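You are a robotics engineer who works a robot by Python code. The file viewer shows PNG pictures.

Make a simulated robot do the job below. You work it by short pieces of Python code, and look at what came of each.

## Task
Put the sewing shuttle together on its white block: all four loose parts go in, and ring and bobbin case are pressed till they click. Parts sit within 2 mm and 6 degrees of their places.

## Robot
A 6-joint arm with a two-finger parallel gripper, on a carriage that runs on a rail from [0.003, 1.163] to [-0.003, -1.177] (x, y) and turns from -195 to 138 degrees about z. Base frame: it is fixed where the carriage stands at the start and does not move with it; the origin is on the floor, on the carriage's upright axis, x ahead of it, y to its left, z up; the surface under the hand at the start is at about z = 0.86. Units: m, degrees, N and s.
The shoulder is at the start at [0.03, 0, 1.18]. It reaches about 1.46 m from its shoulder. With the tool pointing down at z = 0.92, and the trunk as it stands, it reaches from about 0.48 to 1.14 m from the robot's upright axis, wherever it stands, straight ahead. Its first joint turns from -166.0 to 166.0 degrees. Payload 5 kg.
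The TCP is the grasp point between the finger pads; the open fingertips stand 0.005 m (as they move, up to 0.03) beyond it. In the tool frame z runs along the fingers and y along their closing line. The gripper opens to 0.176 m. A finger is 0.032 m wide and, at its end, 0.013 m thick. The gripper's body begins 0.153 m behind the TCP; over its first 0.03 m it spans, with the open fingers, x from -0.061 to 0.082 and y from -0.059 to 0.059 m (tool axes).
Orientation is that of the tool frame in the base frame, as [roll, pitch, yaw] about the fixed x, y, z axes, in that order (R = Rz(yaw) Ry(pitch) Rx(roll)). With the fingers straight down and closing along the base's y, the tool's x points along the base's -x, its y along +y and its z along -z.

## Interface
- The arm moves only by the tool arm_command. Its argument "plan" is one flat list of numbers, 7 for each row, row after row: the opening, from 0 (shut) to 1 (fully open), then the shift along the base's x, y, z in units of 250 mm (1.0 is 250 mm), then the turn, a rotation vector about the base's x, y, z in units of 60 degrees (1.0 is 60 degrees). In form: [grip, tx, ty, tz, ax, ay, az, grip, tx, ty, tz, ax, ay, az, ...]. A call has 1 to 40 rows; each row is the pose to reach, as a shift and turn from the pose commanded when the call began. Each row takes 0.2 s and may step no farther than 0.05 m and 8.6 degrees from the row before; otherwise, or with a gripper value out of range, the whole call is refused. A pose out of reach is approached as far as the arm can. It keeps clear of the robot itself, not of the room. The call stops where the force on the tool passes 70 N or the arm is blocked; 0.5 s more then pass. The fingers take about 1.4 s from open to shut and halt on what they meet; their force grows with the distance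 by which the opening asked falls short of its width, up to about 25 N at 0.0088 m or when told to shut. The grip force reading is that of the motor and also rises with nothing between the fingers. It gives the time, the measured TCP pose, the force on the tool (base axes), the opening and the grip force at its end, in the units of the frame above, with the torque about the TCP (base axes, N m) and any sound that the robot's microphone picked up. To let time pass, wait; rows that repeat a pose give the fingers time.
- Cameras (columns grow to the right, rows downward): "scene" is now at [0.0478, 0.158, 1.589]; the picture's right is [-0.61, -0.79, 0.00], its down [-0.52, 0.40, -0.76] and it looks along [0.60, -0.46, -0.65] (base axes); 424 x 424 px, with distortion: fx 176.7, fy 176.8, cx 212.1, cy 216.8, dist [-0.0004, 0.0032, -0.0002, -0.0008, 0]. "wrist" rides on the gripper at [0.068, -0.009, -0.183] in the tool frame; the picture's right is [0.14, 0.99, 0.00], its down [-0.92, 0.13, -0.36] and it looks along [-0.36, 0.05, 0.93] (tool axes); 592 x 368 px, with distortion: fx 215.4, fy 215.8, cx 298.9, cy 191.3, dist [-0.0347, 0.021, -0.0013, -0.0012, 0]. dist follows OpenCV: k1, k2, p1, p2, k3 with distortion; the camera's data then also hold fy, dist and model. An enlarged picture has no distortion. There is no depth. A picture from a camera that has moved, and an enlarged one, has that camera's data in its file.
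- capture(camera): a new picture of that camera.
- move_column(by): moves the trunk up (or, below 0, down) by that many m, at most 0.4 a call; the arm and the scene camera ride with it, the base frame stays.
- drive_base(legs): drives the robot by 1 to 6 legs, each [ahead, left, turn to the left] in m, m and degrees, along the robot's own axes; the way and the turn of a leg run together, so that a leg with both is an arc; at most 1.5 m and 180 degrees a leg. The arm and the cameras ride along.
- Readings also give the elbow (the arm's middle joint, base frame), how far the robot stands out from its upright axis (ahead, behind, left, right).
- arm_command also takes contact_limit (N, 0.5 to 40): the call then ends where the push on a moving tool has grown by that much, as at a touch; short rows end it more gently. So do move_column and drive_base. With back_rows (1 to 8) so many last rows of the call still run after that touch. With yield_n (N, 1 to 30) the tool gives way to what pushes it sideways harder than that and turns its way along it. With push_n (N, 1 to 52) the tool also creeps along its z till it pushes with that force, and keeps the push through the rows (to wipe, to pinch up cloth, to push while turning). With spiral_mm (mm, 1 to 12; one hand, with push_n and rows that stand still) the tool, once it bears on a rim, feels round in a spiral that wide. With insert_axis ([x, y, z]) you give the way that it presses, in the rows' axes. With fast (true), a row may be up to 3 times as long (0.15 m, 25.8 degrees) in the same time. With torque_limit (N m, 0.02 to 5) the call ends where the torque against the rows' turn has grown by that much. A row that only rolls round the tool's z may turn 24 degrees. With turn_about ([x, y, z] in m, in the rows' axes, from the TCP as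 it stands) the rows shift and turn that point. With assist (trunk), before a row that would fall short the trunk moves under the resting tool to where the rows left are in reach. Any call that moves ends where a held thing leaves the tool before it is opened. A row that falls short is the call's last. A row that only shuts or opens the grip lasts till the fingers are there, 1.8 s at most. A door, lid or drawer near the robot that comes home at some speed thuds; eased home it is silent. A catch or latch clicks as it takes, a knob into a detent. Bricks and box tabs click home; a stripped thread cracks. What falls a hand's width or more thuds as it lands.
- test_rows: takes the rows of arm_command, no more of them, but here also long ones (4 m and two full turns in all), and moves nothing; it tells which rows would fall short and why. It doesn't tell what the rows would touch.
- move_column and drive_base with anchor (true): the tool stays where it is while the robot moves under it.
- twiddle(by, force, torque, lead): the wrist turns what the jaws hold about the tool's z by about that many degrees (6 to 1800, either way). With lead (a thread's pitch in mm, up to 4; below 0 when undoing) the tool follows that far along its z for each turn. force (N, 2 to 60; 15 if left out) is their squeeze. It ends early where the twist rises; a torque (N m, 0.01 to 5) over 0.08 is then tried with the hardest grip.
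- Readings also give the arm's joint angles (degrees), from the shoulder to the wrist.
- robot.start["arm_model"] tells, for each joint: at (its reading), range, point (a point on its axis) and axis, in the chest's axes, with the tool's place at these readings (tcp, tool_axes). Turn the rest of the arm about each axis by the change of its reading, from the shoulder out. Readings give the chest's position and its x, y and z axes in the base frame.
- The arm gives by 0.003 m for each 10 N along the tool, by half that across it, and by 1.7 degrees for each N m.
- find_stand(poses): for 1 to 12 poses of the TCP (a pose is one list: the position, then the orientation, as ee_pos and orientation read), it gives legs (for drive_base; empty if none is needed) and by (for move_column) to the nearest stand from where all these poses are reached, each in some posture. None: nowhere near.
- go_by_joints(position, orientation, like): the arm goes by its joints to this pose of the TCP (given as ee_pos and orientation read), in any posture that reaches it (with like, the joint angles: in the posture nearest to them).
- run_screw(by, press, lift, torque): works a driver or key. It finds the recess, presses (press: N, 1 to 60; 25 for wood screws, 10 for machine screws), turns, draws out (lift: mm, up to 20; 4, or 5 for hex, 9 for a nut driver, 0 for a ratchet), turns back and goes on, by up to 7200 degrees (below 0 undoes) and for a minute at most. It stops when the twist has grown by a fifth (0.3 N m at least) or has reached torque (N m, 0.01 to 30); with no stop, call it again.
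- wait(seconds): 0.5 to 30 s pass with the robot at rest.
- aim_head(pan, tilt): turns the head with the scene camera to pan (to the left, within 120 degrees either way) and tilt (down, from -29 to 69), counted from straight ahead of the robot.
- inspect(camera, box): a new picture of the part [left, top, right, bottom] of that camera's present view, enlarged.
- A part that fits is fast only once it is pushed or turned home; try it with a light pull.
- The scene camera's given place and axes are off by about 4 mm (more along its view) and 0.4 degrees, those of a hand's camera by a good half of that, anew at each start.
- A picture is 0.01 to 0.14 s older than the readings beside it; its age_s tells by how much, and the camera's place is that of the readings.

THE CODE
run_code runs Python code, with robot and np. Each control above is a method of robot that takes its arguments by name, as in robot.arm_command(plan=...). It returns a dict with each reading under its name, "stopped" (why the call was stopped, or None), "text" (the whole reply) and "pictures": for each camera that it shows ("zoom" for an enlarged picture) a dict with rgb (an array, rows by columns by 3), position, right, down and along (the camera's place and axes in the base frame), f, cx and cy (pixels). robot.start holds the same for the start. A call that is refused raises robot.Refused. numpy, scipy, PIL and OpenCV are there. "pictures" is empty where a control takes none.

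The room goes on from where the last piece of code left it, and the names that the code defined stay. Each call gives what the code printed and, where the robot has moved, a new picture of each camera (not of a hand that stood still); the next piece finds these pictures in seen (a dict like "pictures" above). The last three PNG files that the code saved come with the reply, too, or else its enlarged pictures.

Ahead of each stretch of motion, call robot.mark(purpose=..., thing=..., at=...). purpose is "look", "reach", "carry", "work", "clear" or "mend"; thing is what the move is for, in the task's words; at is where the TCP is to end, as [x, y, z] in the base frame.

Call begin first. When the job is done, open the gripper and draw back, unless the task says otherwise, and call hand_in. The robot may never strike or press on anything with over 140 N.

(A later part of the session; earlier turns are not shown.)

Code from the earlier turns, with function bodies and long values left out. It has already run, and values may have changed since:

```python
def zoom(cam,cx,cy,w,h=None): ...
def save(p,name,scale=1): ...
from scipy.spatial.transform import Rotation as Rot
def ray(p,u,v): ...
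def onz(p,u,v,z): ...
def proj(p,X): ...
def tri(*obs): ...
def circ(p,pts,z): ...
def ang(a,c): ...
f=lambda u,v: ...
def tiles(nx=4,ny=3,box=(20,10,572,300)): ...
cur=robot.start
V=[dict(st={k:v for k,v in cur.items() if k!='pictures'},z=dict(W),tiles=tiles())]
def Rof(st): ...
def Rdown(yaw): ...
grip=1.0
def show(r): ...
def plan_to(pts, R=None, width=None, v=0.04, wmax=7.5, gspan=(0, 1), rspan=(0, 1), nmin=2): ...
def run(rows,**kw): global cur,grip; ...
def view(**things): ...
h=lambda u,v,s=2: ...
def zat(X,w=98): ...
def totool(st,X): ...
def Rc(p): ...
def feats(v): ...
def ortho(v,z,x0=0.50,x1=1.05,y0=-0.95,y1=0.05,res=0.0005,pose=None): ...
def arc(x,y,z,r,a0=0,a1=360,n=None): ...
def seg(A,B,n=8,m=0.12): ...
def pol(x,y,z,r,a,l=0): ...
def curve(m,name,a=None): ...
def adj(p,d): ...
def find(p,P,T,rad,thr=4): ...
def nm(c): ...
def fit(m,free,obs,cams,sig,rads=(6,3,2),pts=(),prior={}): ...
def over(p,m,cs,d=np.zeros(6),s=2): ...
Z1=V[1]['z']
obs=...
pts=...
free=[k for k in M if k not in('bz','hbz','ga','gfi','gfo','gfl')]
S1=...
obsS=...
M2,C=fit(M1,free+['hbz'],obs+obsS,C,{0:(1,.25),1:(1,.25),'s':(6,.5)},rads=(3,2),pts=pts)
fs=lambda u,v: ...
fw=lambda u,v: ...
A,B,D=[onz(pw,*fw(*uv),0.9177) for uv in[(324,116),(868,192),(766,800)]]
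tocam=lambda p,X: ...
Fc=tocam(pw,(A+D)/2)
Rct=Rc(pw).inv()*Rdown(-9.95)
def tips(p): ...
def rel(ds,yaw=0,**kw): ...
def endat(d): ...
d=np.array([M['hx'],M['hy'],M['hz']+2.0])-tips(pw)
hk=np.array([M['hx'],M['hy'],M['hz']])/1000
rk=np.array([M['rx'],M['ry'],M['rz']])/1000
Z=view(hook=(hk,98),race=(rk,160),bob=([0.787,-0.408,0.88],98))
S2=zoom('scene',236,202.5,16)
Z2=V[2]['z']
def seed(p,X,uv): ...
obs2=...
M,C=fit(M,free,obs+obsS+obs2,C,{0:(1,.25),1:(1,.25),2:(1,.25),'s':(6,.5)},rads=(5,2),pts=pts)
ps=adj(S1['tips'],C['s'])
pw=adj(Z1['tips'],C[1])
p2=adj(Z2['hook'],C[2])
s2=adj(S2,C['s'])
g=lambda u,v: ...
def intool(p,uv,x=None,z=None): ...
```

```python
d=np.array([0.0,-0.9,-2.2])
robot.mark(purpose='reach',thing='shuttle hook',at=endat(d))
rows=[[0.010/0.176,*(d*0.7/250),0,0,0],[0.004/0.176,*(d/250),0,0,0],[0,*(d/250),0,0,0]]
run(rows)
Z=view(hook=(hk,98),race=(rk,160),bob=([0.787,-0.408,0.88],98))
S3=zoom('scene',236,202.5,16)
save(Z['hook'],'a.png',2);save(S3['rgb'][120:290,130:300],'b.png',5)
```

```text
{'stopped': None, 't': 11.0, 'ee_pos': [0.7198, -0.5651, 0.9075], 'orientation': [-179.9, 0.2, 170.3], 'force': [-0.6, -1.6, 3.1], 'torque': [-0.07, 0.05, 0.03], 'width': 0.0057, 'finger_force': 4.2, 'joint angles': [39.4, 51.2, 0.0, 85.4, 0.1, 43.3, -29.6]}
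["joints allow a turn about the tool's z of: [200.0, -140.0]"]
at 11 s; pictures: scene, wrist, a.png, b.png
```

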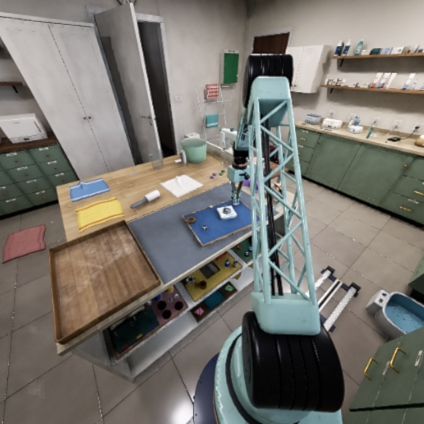

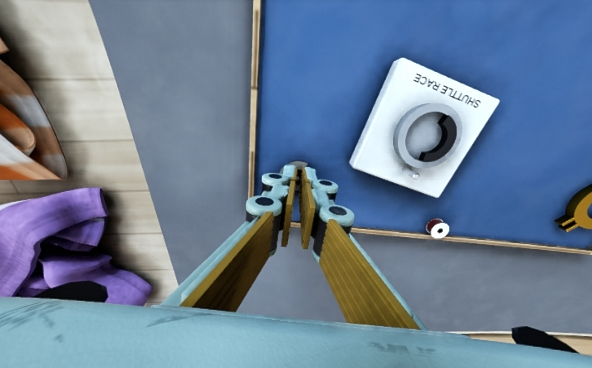

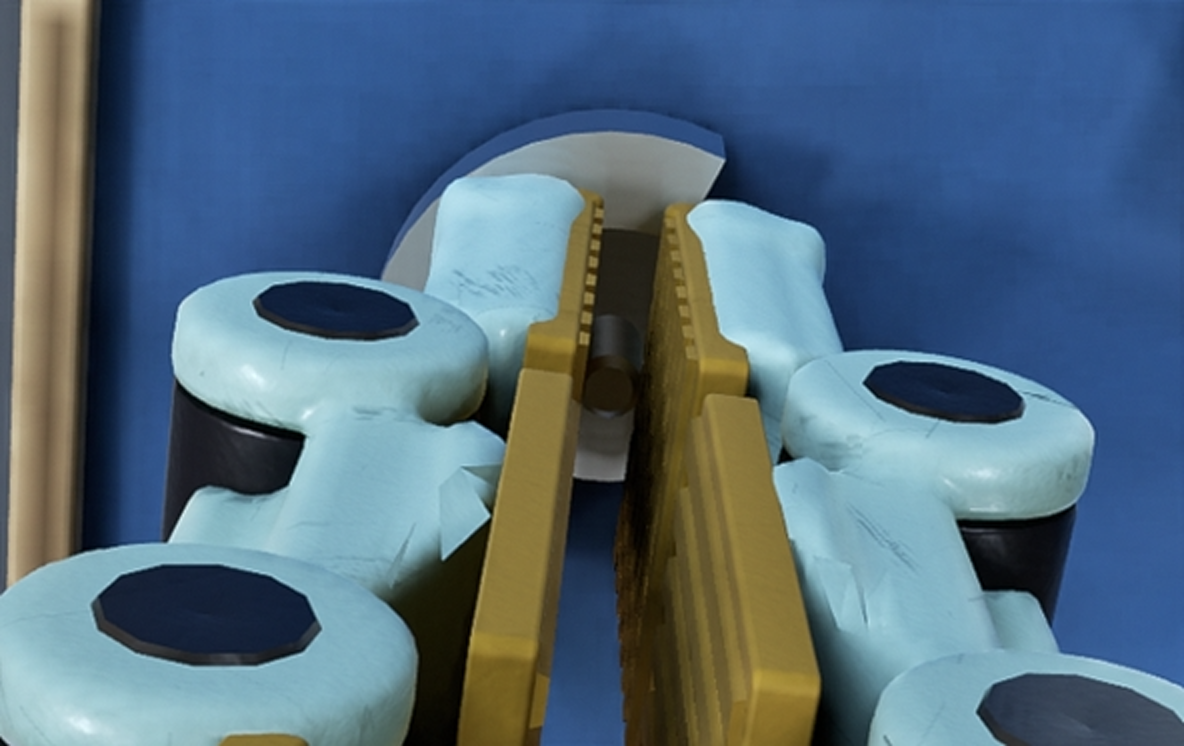

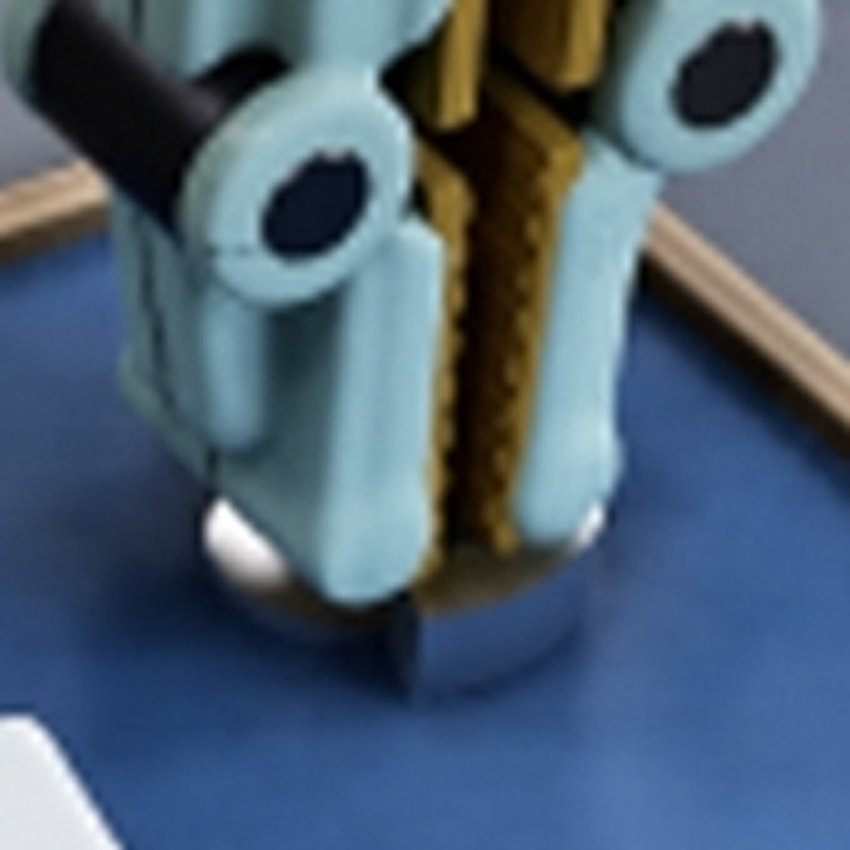

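```python
cur=robot.wait(seconds=0.5);show(cur);print(cur['text'])
```

```text
{'stopped': None, 't': 11.5, 'ee_pos': [0.7198, -0.5651, 0.9075], 'orientation': [-179.9, 0.2, 170.3], 'force': [0.5, -1.3, 3.0], 'torque': [-0.05, 0.03, 0.03], 'width': 0.0057, 'finger_force': 4.5, 'joint angles': [39.4, 51.2, 0.0, 85.4, 0.1, 43.3, -29.6]}
['mean force: [-0.37, -1.33, 2.35]']
t: 11.5
ee_pos: [0.7198, -0.5651, 0.9075]
orientation: [-179.9, 0.2, 170.3]
force: [0.5, -1.3, 3.0]
mean force: [-0.37, -1.33, 2.35]
torque: [-0.05, 0.03, 0.03]
width: 0.0057
finger_force: 4.5
joint angles: [39.4, 51.2, 0.0, 85.4, 0.1, 43.3, -29.6]
elbow: [0.4421, -0.3412, 1.5508]
trunk travel left (down, up): [-0.147, 0.203]
robot x, y, heading: [-0.0001, 0.0011, -0.1]
stands out: [0.791, 0.247, 1.393, 1.408]
chest position: [-0.0006, -0.0008, 1.1793]
chest axes: [[1.0, 0.0, 0.0001], [0.0, 1.0, 0.0], [-0.0001, 0.0, 1.0]]
head pan, tilt: [-37.5, 40.8]
at 12 s; pictures: scene, wrist
```

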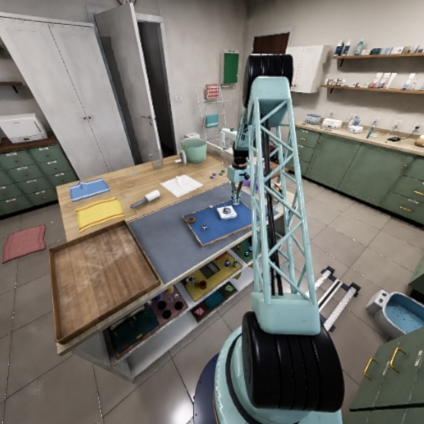

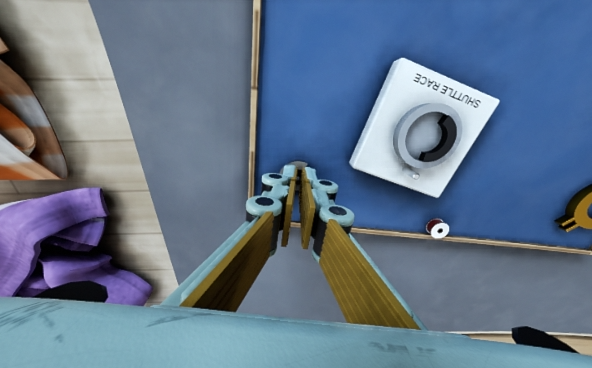

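```python
robot.mark(purpose='carry',thing='shuttle hook',at=endat([M['rx']-M['hx'],M['ry']-M['hy'],23.6]))
run(rel([0,0,22],v=0.010))
Z=view(hook=(hk+[0,0,0.022],98),race=(rk,160),bob=([0.787,-0.408,0.88],98))
S3=zoom('scene',236,200,16)
save(Z['hook'],'a.png',2);save(S3['rgb'][110:300,130:320],'b.png',5)
```

```text
{'stopped': None, 't': 12.6, 'ee_pos': [0.7196, -0.5646, 0.9292], 'orientation': [-180.0, 0.3, 170.3], 'force': [-0.5, 0.1, 0.8], 'torque': [-0.03, -0.07, 0.04], 'width': 0.0057, 'finger_force': 4.5, 'joint angles': [39.3, 49.9, 0.0, 85.1, 0.2, 44.7, -29.6]}
["joints allow a turn about the tool's z of: [200.0, -140.0]"]
at 13 s; pictures: scene, wrist, a.png, b.png
```

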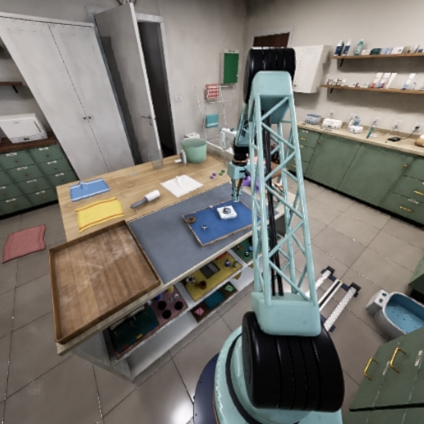

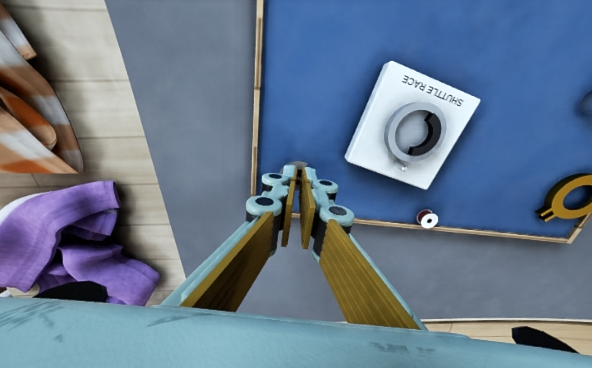

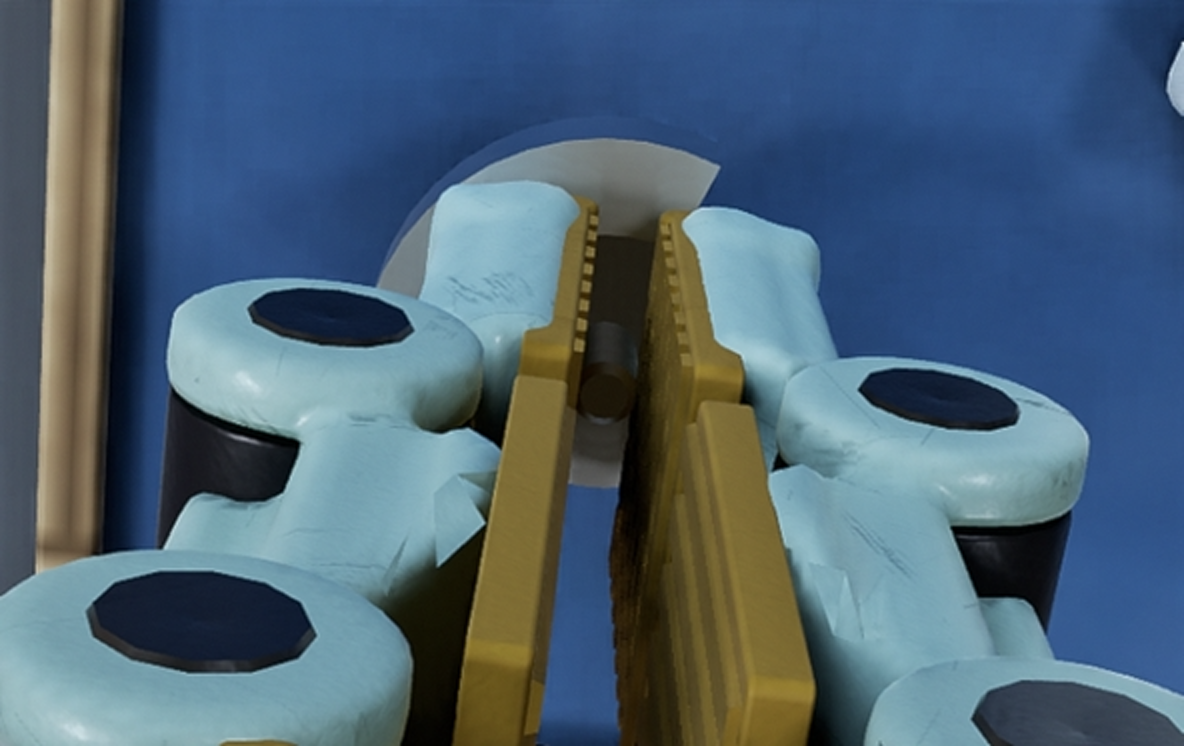

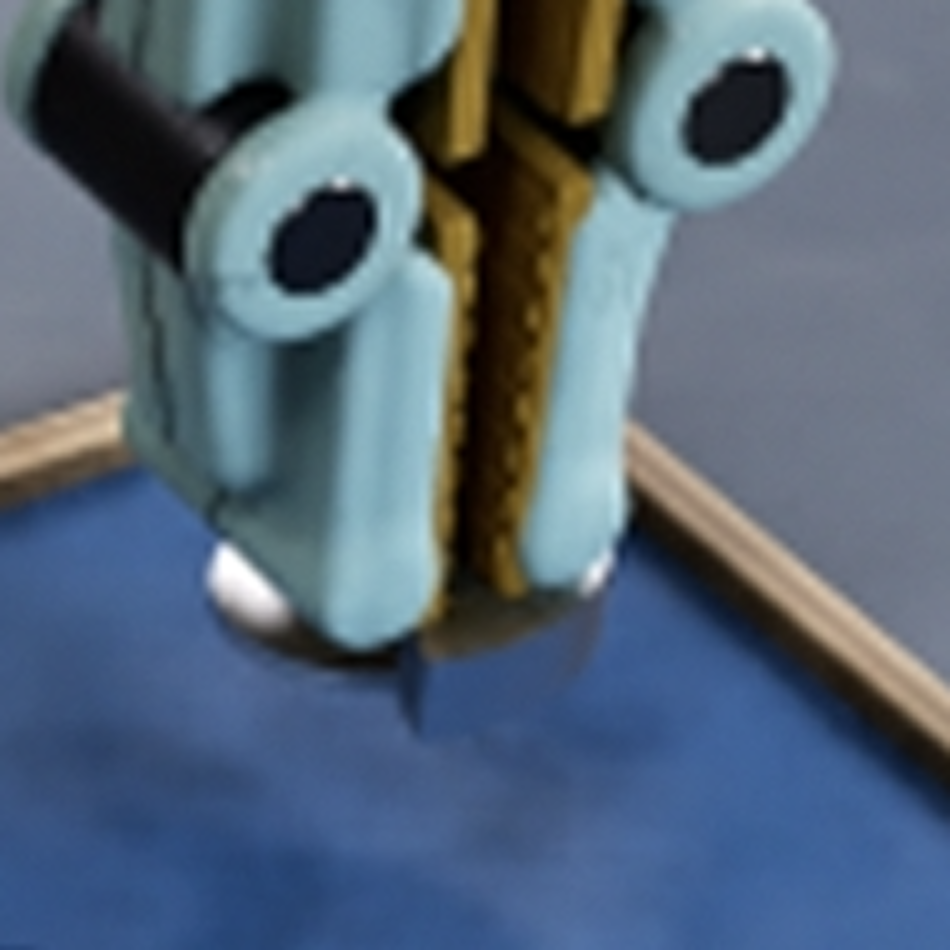

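```python
RC=['rimo','rimi','drvo','drvi','drvf','d0','d1','pin']
def locate(i,ob,rads=(8,4,2),sg=(1.5,.2),init=None):
    global C
    C[i]=np.zeros(6) if init is None else init
    _,C=fit(M,[],[(i,p,c) for p,c in ob],C,{i:sg},rads=rads);return adj(ob[0][0],C[i])
Z3=V[3]['z'];Z4=V[4]['z']
p3=locate(3,[(Z3['race'],RC),(Z3['bob'],['bo','bi'])]);p4=locate(4,[(Z4['race'],RC),(Z4['bob'],['bo','bi'])])
HC=[('ho',153,200),'h0',('hd',-10,3)]
mh,_=fit(M,['hx','hy','h0'],[(3,Z3['hook'],HC)],C,{},rads=(6,3,2))
Hc=tocam(p3,np.array([mh['hx'],mh['hy'],mh['hz']])/1000)
held=lambda p,c:(Rc(p).apply(c)+p['position'])*1000
print(tips(p3),held(p3,Hc),tips(p4),held(p4,Hc))
m4=dict(mh);m4['hx'],m4['hy'],m4['hz']=held(p4,Hc)
m4,_=fit(m4,['hx','hy','h0'],[(4,Z4['hook'],HC)],C,{},rads=(4,2))
d=np.array([M['rx'],M['ry'],M['dz']+8.5+2.5])-held(p4,Hc);print(d)
run(rel([[-6,8,d[2]+12],[d[0]-2,d[1]-8,d[2]+16],d],yaw=2.9,v=0.022))
Z=view(hook=(rk+[0,0,0.008],98),race=(rk+[0,0,0.004],140),block=(rk,240),bob=([0.787,-0.408,0.88],98),ring=([0.764,-0.236,0.878],150),case=([0.657,-0.262,0.885],98))
S3=zoom('scene',227,210,20)
save(Z['race'],'a.png',2);save(S3['rgb'][100:320,110:330],'b.png',4);save(Z['block'],'c.png',1.5)
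```

```text
rms 0.41 
{3: array([ 0.05, -1.9 ,  0.06,  0.09, -0.04,  0.11])}
rms 0.39 
{4: array([ 0.64, -0.21, -1.17, -0.01, -0.05,  0.04])}
rms 0.48 hx=722.99±0.01 hy=-568.39±0.04 h0=150.28±0.17
{}
[ 723.1118 -568.3364  878.9981] [ 722.9864 -568.3868  879.6796] [ 724.3284 -567.5161  899.6836] [ 724.202  -567.5663  900.365 ]
rms 0.45 hx=724.18±0.01 hy=-567.57±0.04 h0=150.44±0.17
{}
[-44.73   116.7702  13.3685]
{'stopped': None, 't': 14.9, 'ee_pos': [0.6727, -0.4472, 0.9432], 'orientation': [179.8, 0.0, 172.7], 'force': [-0.4, 0.6, -0.4], 'torque': [-0.02, -0.01, 0.01], 'width': 0.0057, 'finger_force': 4.4, 'joint angles': [34.9, 42.4, 0.0, 101.5, 0.2, 36.3, -27.8]}
["joints allow a turn about the tool's z of: [200.0, -140.0]"]
at 15 s; pictures: scene, wrist, a.png, b.png, c.png
```

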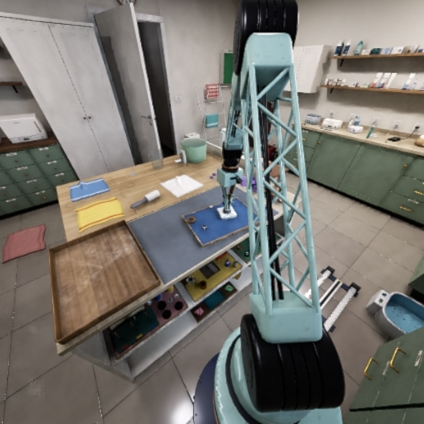

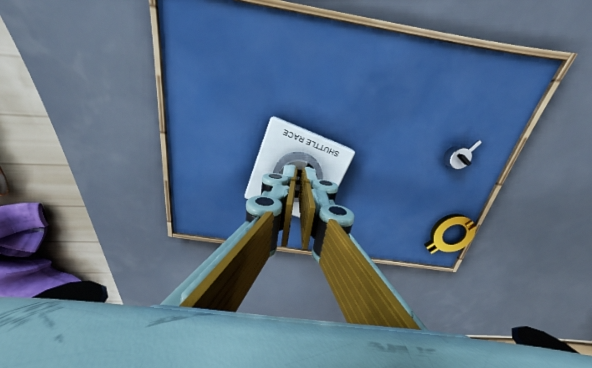

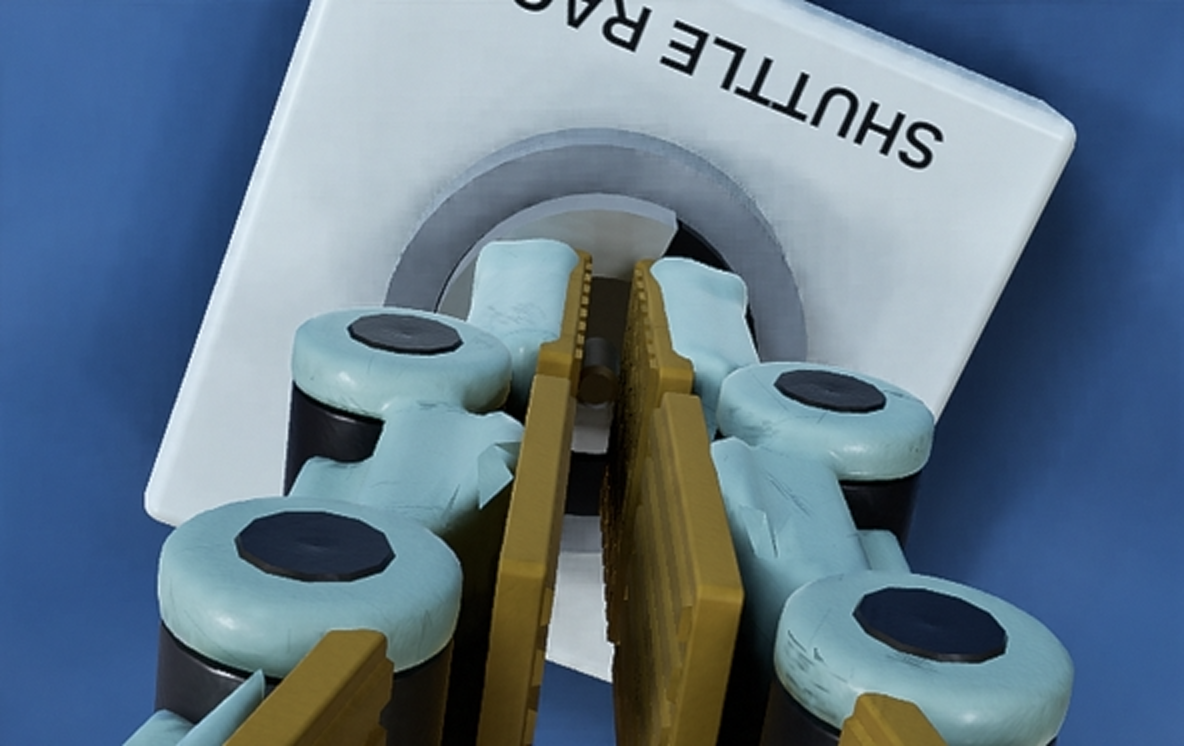

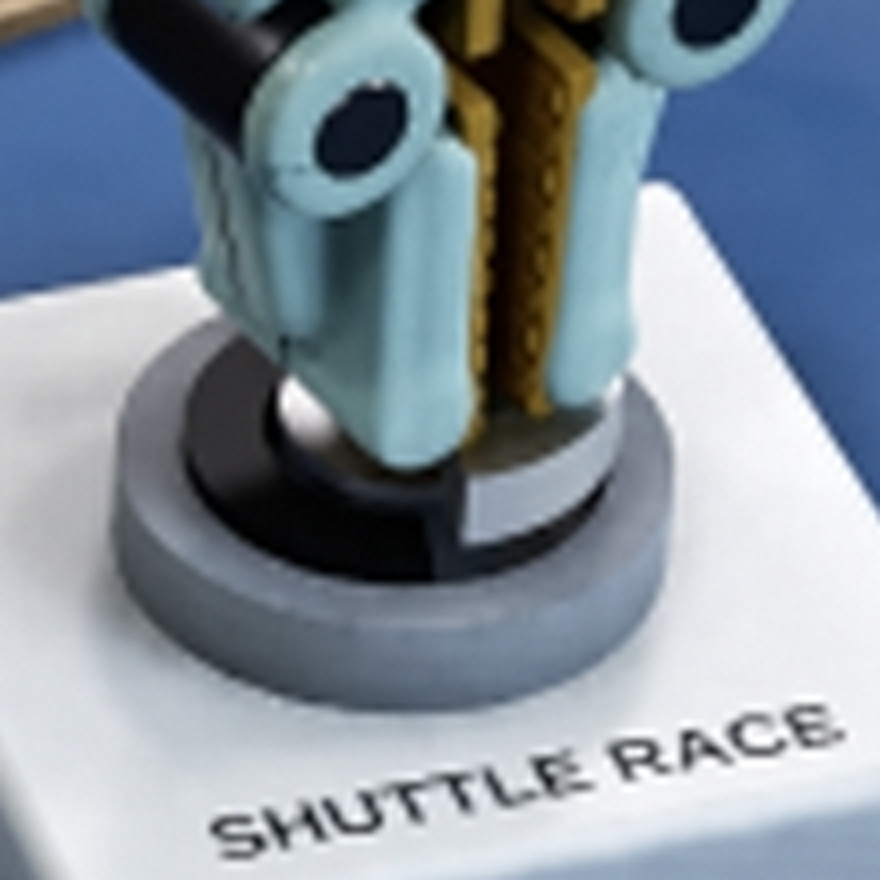

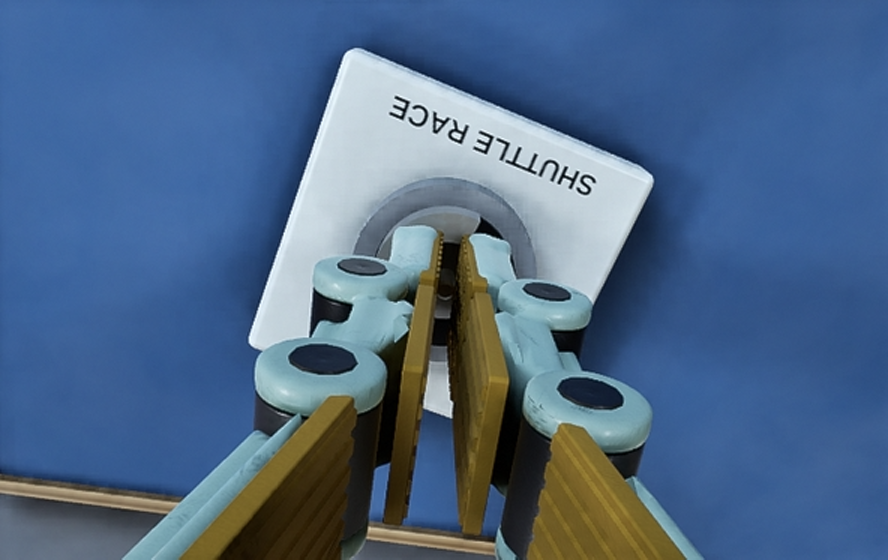

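```python
Z5=V[5]['z']
c5=[('rimo',92,135),('rimo',135,215),('rimo',215,243),('rimo',-10,-2),('drvo',-9,0),('drvo',125,145),('rimi',205,236)]
p5=locate(5,[(Z5['hook'],c5),(Z5['race'],c5),(Z5['ring'],['go','gi'])],rads=(7,4,2,1.5))
m5=dict(M);m5['hx'],m5['hy'],m5['hz']=held(p5,Hc);m5['h0']=153.3;m5['h1']=343.9
print(held(p5,Hc),M['rx'],M['ry'])
m5,_=fit(m5,['hx','hy','h0'],[(5,Z5['hook'],[('ho',156,200),'h0',('hd',-8,4)])],C,{},rads=(2,1.5))
save(over(Z5['hook'],m5,c5+HC,C[5]),'a.png')
save(over(S3,m5,['rimo','rimi','drvo',('ho',153,260),('hb',153,250),'hd'],C['s'],5)[500:1600,550:1650],'b.png')
```

```text
rms 0.62 
{5: array([ 1.27, -0.55, -0.24,  0.05,  0.14,  0.07])}
[ 677.2183 -450.4072  914.4261] 679.4720104540032 -450.7961503063906
rms 0.76 hx=677.23±0.01 hy=-450.46±0.05 h0=152.87±0.19
{}
at 15 s; pictures: a.png, b.png
```

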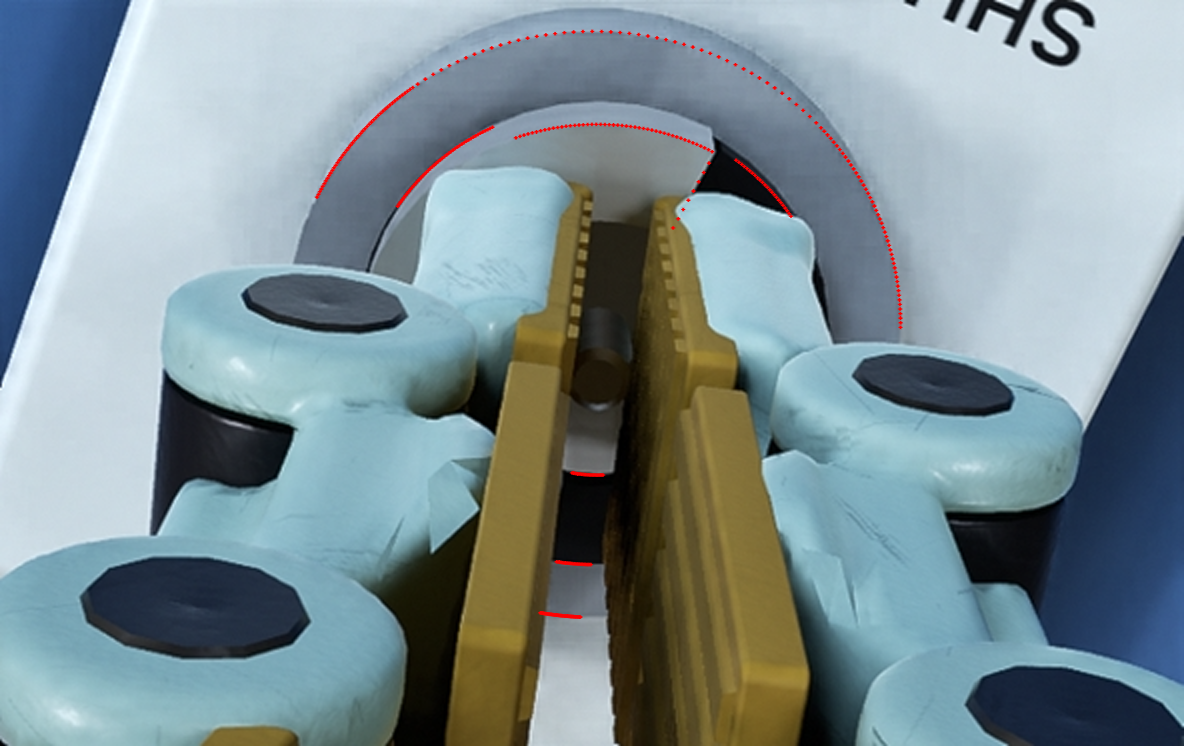

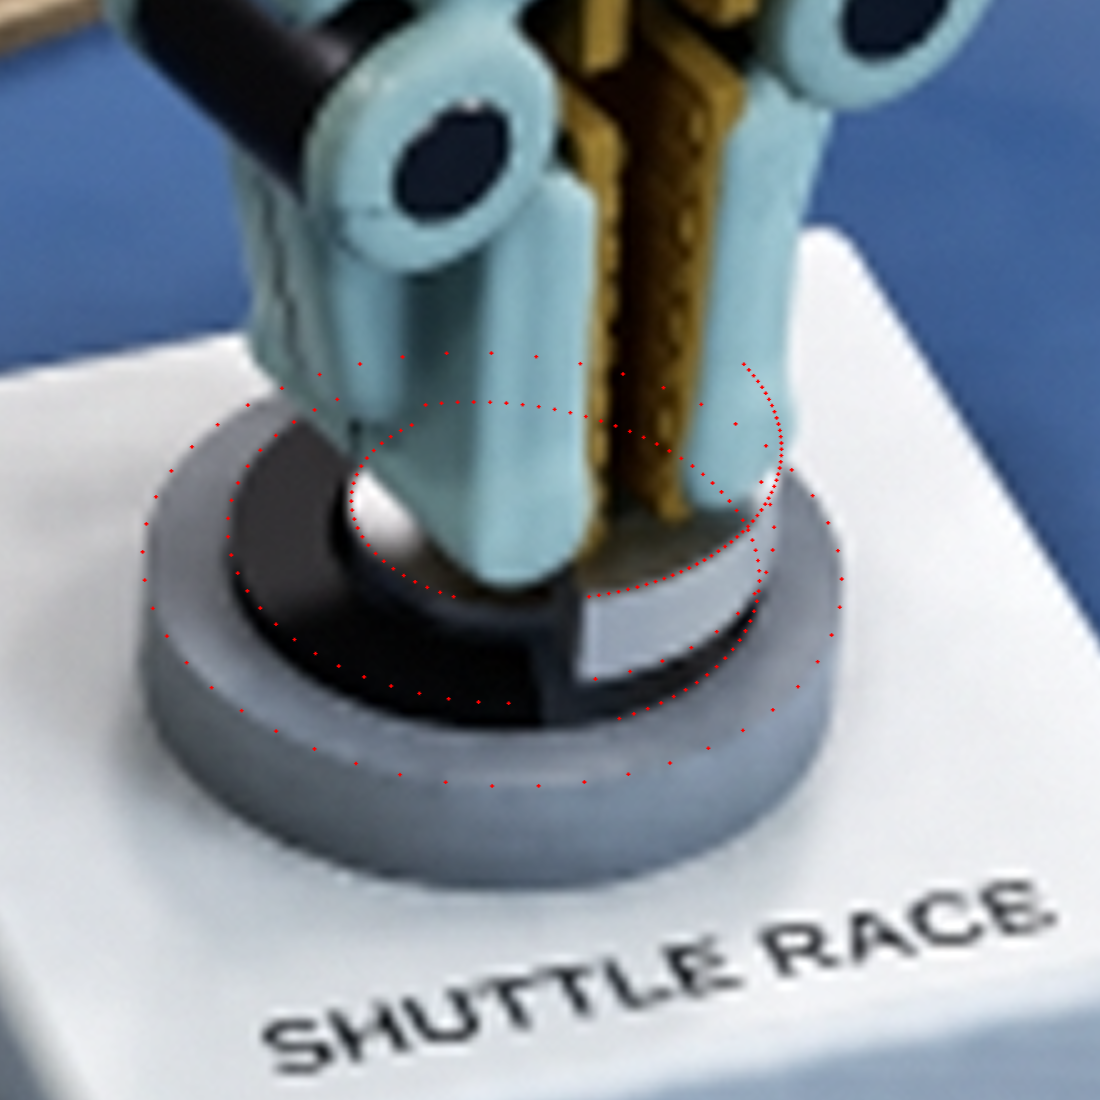

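```python
run(rel([2.25,-0.35,-2.2],yaw=0.4))
def lookrace(cs,extra_ob=True):
    Z=dict(hook=zat(rk+[0,0,0.008],98),race=zat(rk+[0,0,0.004],140),ring=zat([0.764,-0.236,0.878],110))
    V.append(dict(st={k:v for k,v in cur.items() if k!='pictures'},z=Z));i=len(V)-1
    return i,Z,locate(i,[(Z['hook'],cs),(Z['race'],cs),(Z['ring'],['go','gi'])],rads=(7,4,2,1.5))
i,Z,p=lookrace(c5)
m5['hx'],m5['hy'],m5['hz']=held(p,Hc);print(held(p,Hc)-[M['rx'],M['ry'],0])
save(over(Z['hook'],m5,c5+HC,C[i]),'a.png')
S3=zoom('scene',227,210,20)
save(over(S3,m5,['rimo','drvo',('ho',153,260),('hb',153,250),'hd'],C['s'],4)[400:1280,440:1320],'b.png')
```

```text
{'stopped': None, 't': 15.5, 'ee_pos': [0.6736, -0.4485, 0.9397], 'orientation': [179.7, -0.1, 173.2], 'force': [-0.4, 0.6, 0.3], 'torque': [-0.02, 0.01, -0.05], 'width': 0.0057, 'finger_force': 4.8, 'joint angles': [34.9, 42.7, 0.0, 101.2, 0.4, 36.3, -28.4]}
["joints allow a turn about the tool's z of: [200.0, -140.0]"]
rms 0.69 
{6: array([ 0.52, -0.91, -0.15,  0.03, -0.04, -0.07])}
[ -1.2127  -0.1848 911.8152]
at 16 s; pictures: scene, wrist, a.png, b.png
```

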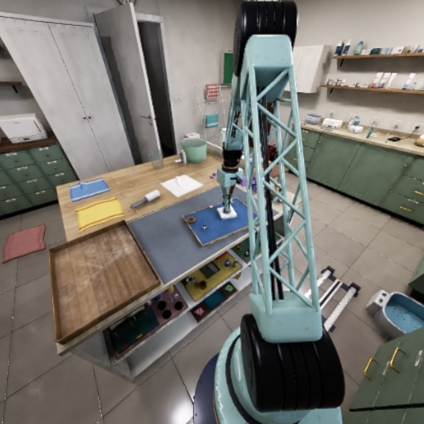

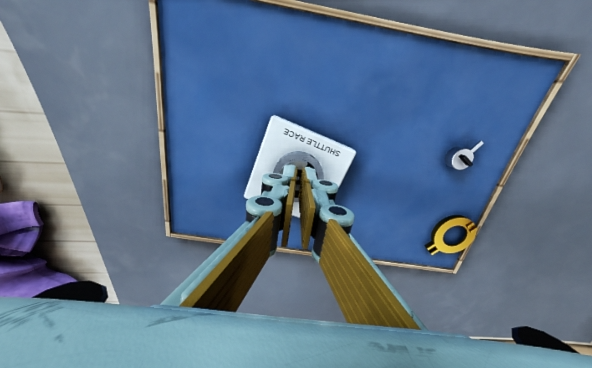

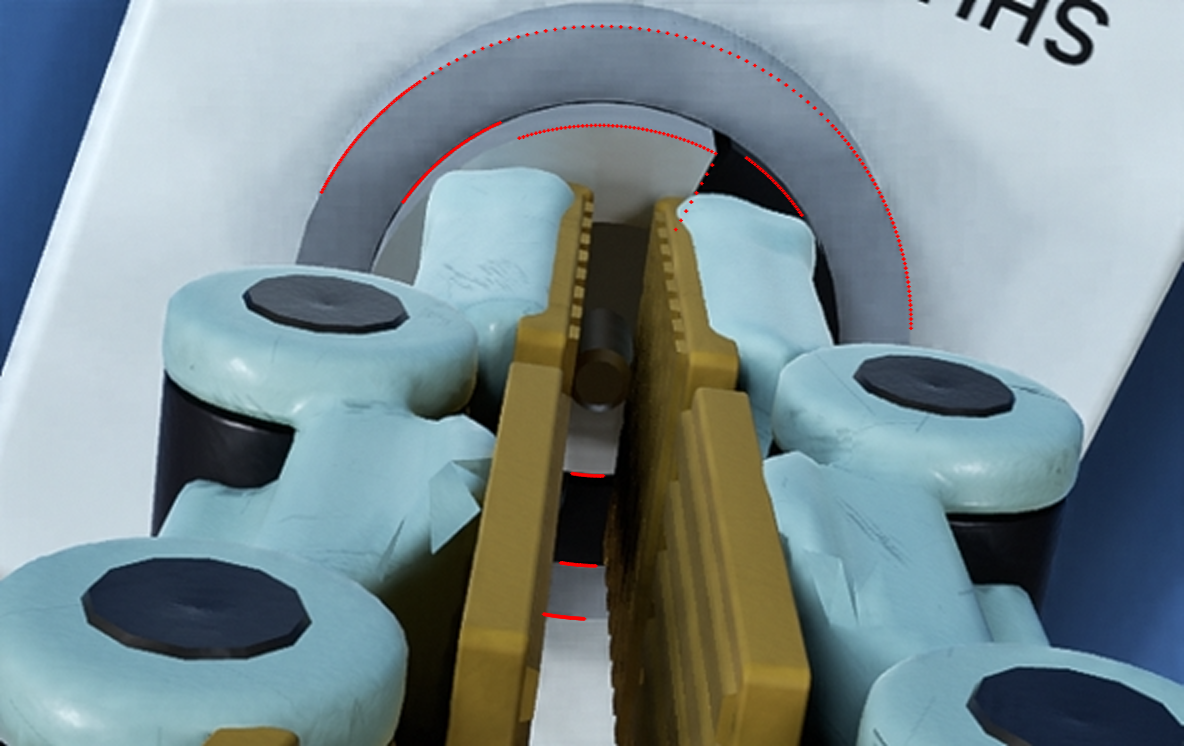

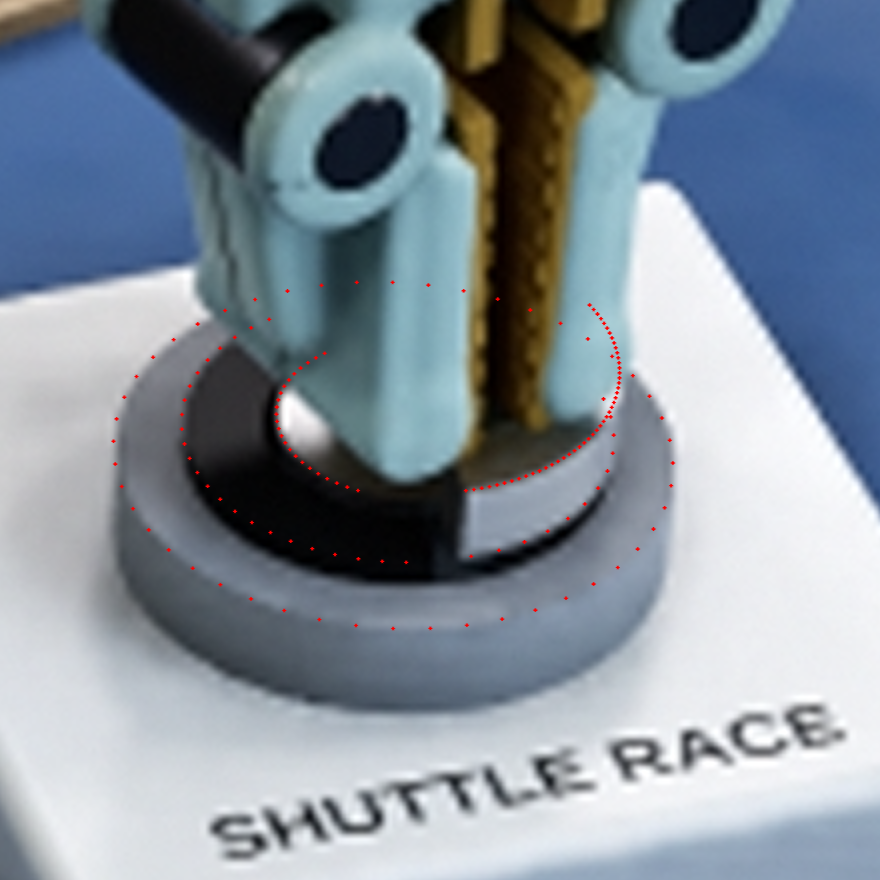

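```python
def steps(*ds,yaw=0,g=None): return [[grip if g is None else g,*(np.array(d)/250),0,0,yaw/60] for d in ds]
run(steps([1.15,0.15,-0.2],[1.2,0.15,-1.2],[1.2,0.15,-2.8]),contact_limit=4)
i,Z,p=lookrace(c5)
m5['hx'],m5['hy'],m5['hz']=held(p,Hc);print(held(p,Hc)-[M['rx'],M['ry'],0])
save(over(Z['hook'],m5,c5+HC,C[i]),'a.png')
S3=zoom('scene',227,210,20)
save(over(S3,m5,['rimo','drvo',('ho',153,260),('hb',153,250),'hd'],C['s'],4)[400:1280,440:1320],'b.png')
```

```text
{'stopped': None, 't': 16.5, 'ee_pos': [0.6772, -0.449, 0.9384], 'orientation': [180.0, 0.2, 173.1], 'force': [-0.5, -0.6, -0.9], 'torque': [0.02, 0.08, 0.01], 'width': 0.0057, 'finger_force': 4.5, 'joint angles': [34.8, 42.7, 0.0, 101.4, 0.3, 35.7, -28.2]}
["joints allow a turn about the tool's z of: [200.0, -140.0]"]
rms 0.54 
{7: array([ 0.41, -0.38, -0.58, -0.06, -0.08,  0.06])}
[  0.7801  -0.4327 910.5207]
at 16 s; pictures: scene, wrist, a.png, b.png
```

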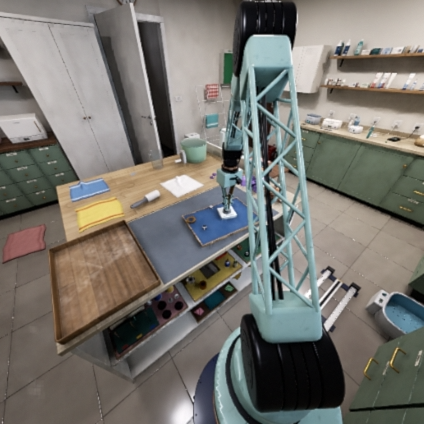

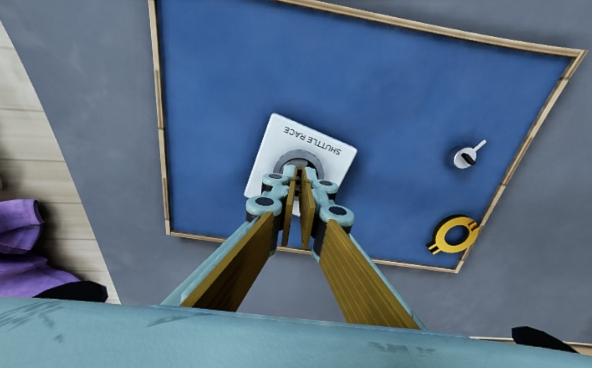

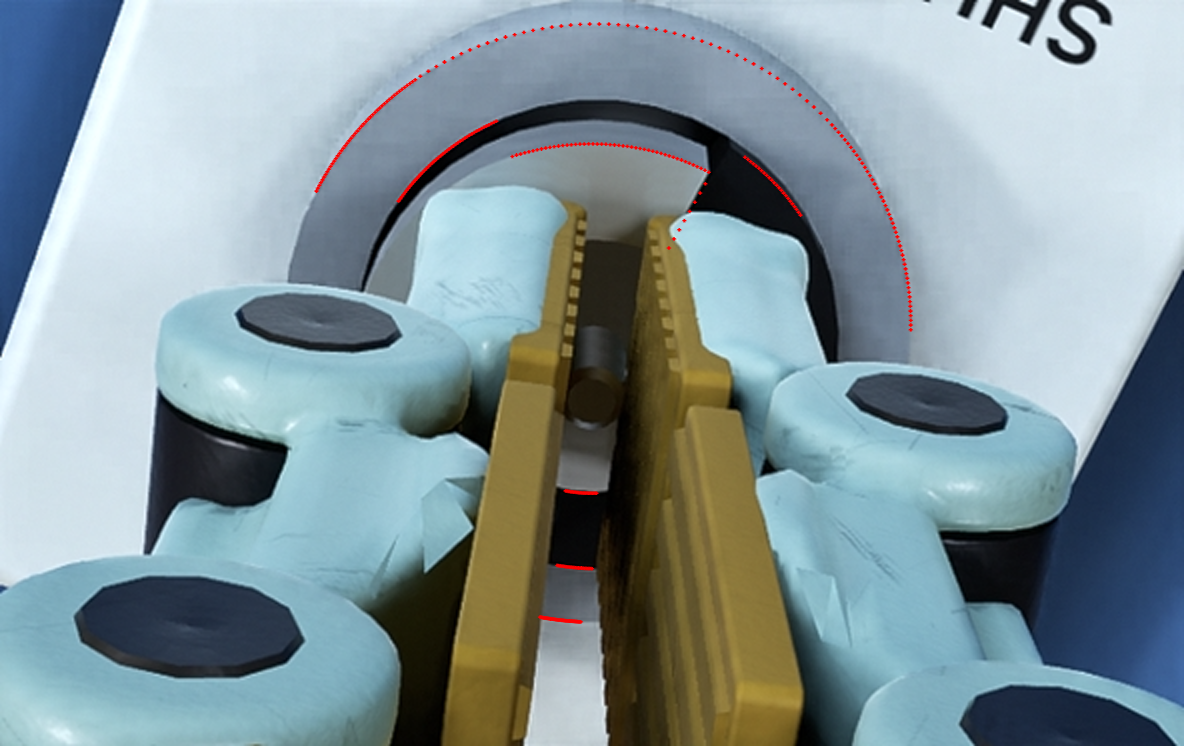

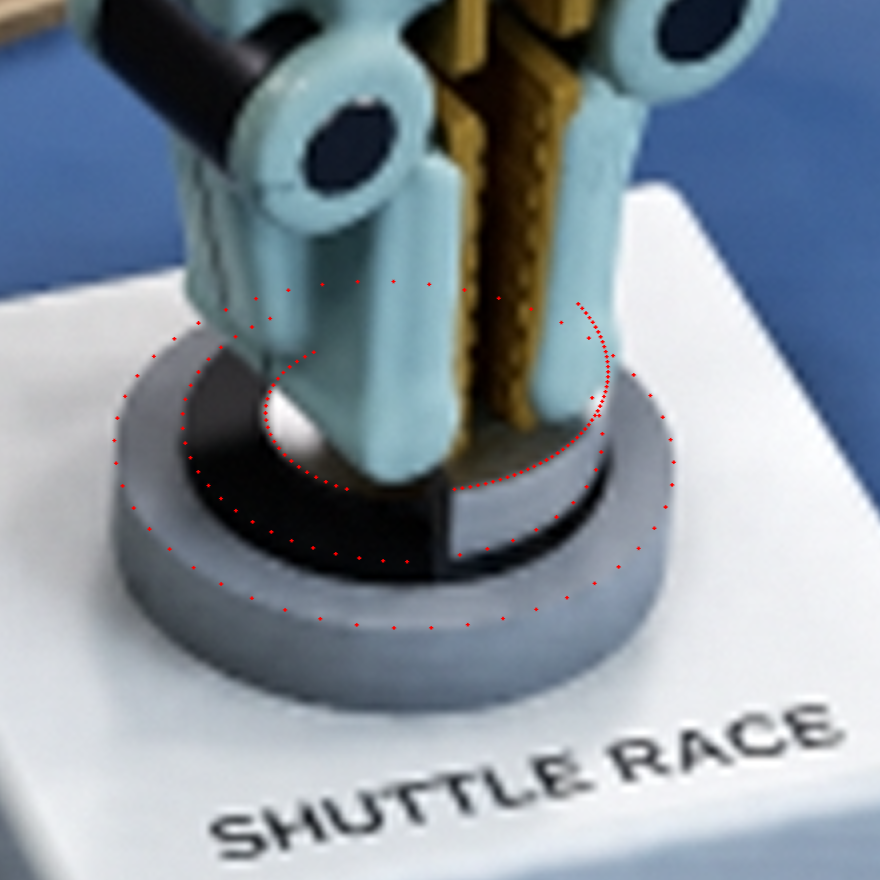

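```python
run(steps([-0.45,0.25,-0.8],[-0.65,0.35,-1.8],[-0.65,0.35,-3],[-0.65,0.35,-4.2],[-0.65,0.35,-5.4],[-0.65,0.35,-6.5],[-0.65,0.35,-7.3]),contact_limit=4)
c6=[('rimo',92,135),('rimo',135,215),('rimo',215,243),('rimo',-10,-2),('drvo',-9,0),('rimi',205,236)]
i,Z,p=lookrace(c6)
m5['hx'],m5['hy'],m5['hz']=held(p,Hc);print(held(p,Hc)-[M['rx'],M['ry'],0])
save(over(Z['hook'],m5,c6+HC,C[i]),'a.png')
S3=zoom('scene',227,210,20)
save(over(S3,m5,['rimo',('ho',153,260)],C['s'],4)[400:1280,440:1320],'b.png')
```

```text
{'stopped': "stopped in row 7: the force on the tool changed by as much as was asked; the commanded pose now lies on the row's line, as far along as the tool got", 't': 18.4, 'ee_pos': [0.6773, -0.4481, 0.931], 'orientation': [179.9, 0.3, 173.1], 'force': [0.2, 0.2, 0.1], 'torque': [0.01, 0.02, 0.02], 'width': 0.0057, 'finger_force': 4.2, 'joint angles': [34.8, 43.1, 0.0, 101.6, 0.3, 35.1, -28.3]}
["joints allow a turn about the tool's z of: [200.0, -140.0]", "stopped in row 7: the force on the tool changed by as much as was asked; the commanded pose now lies on the row's line, as far along as the tool got"]
rms 0.52 
{8: array([-0.29, -0.19, -0.93, -0.07,  0.02,  0.1 ])}
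[  0.7626  -0.0516 903.7968]
at 18 s; pictures: scene, wrist, a.png, b.png
```

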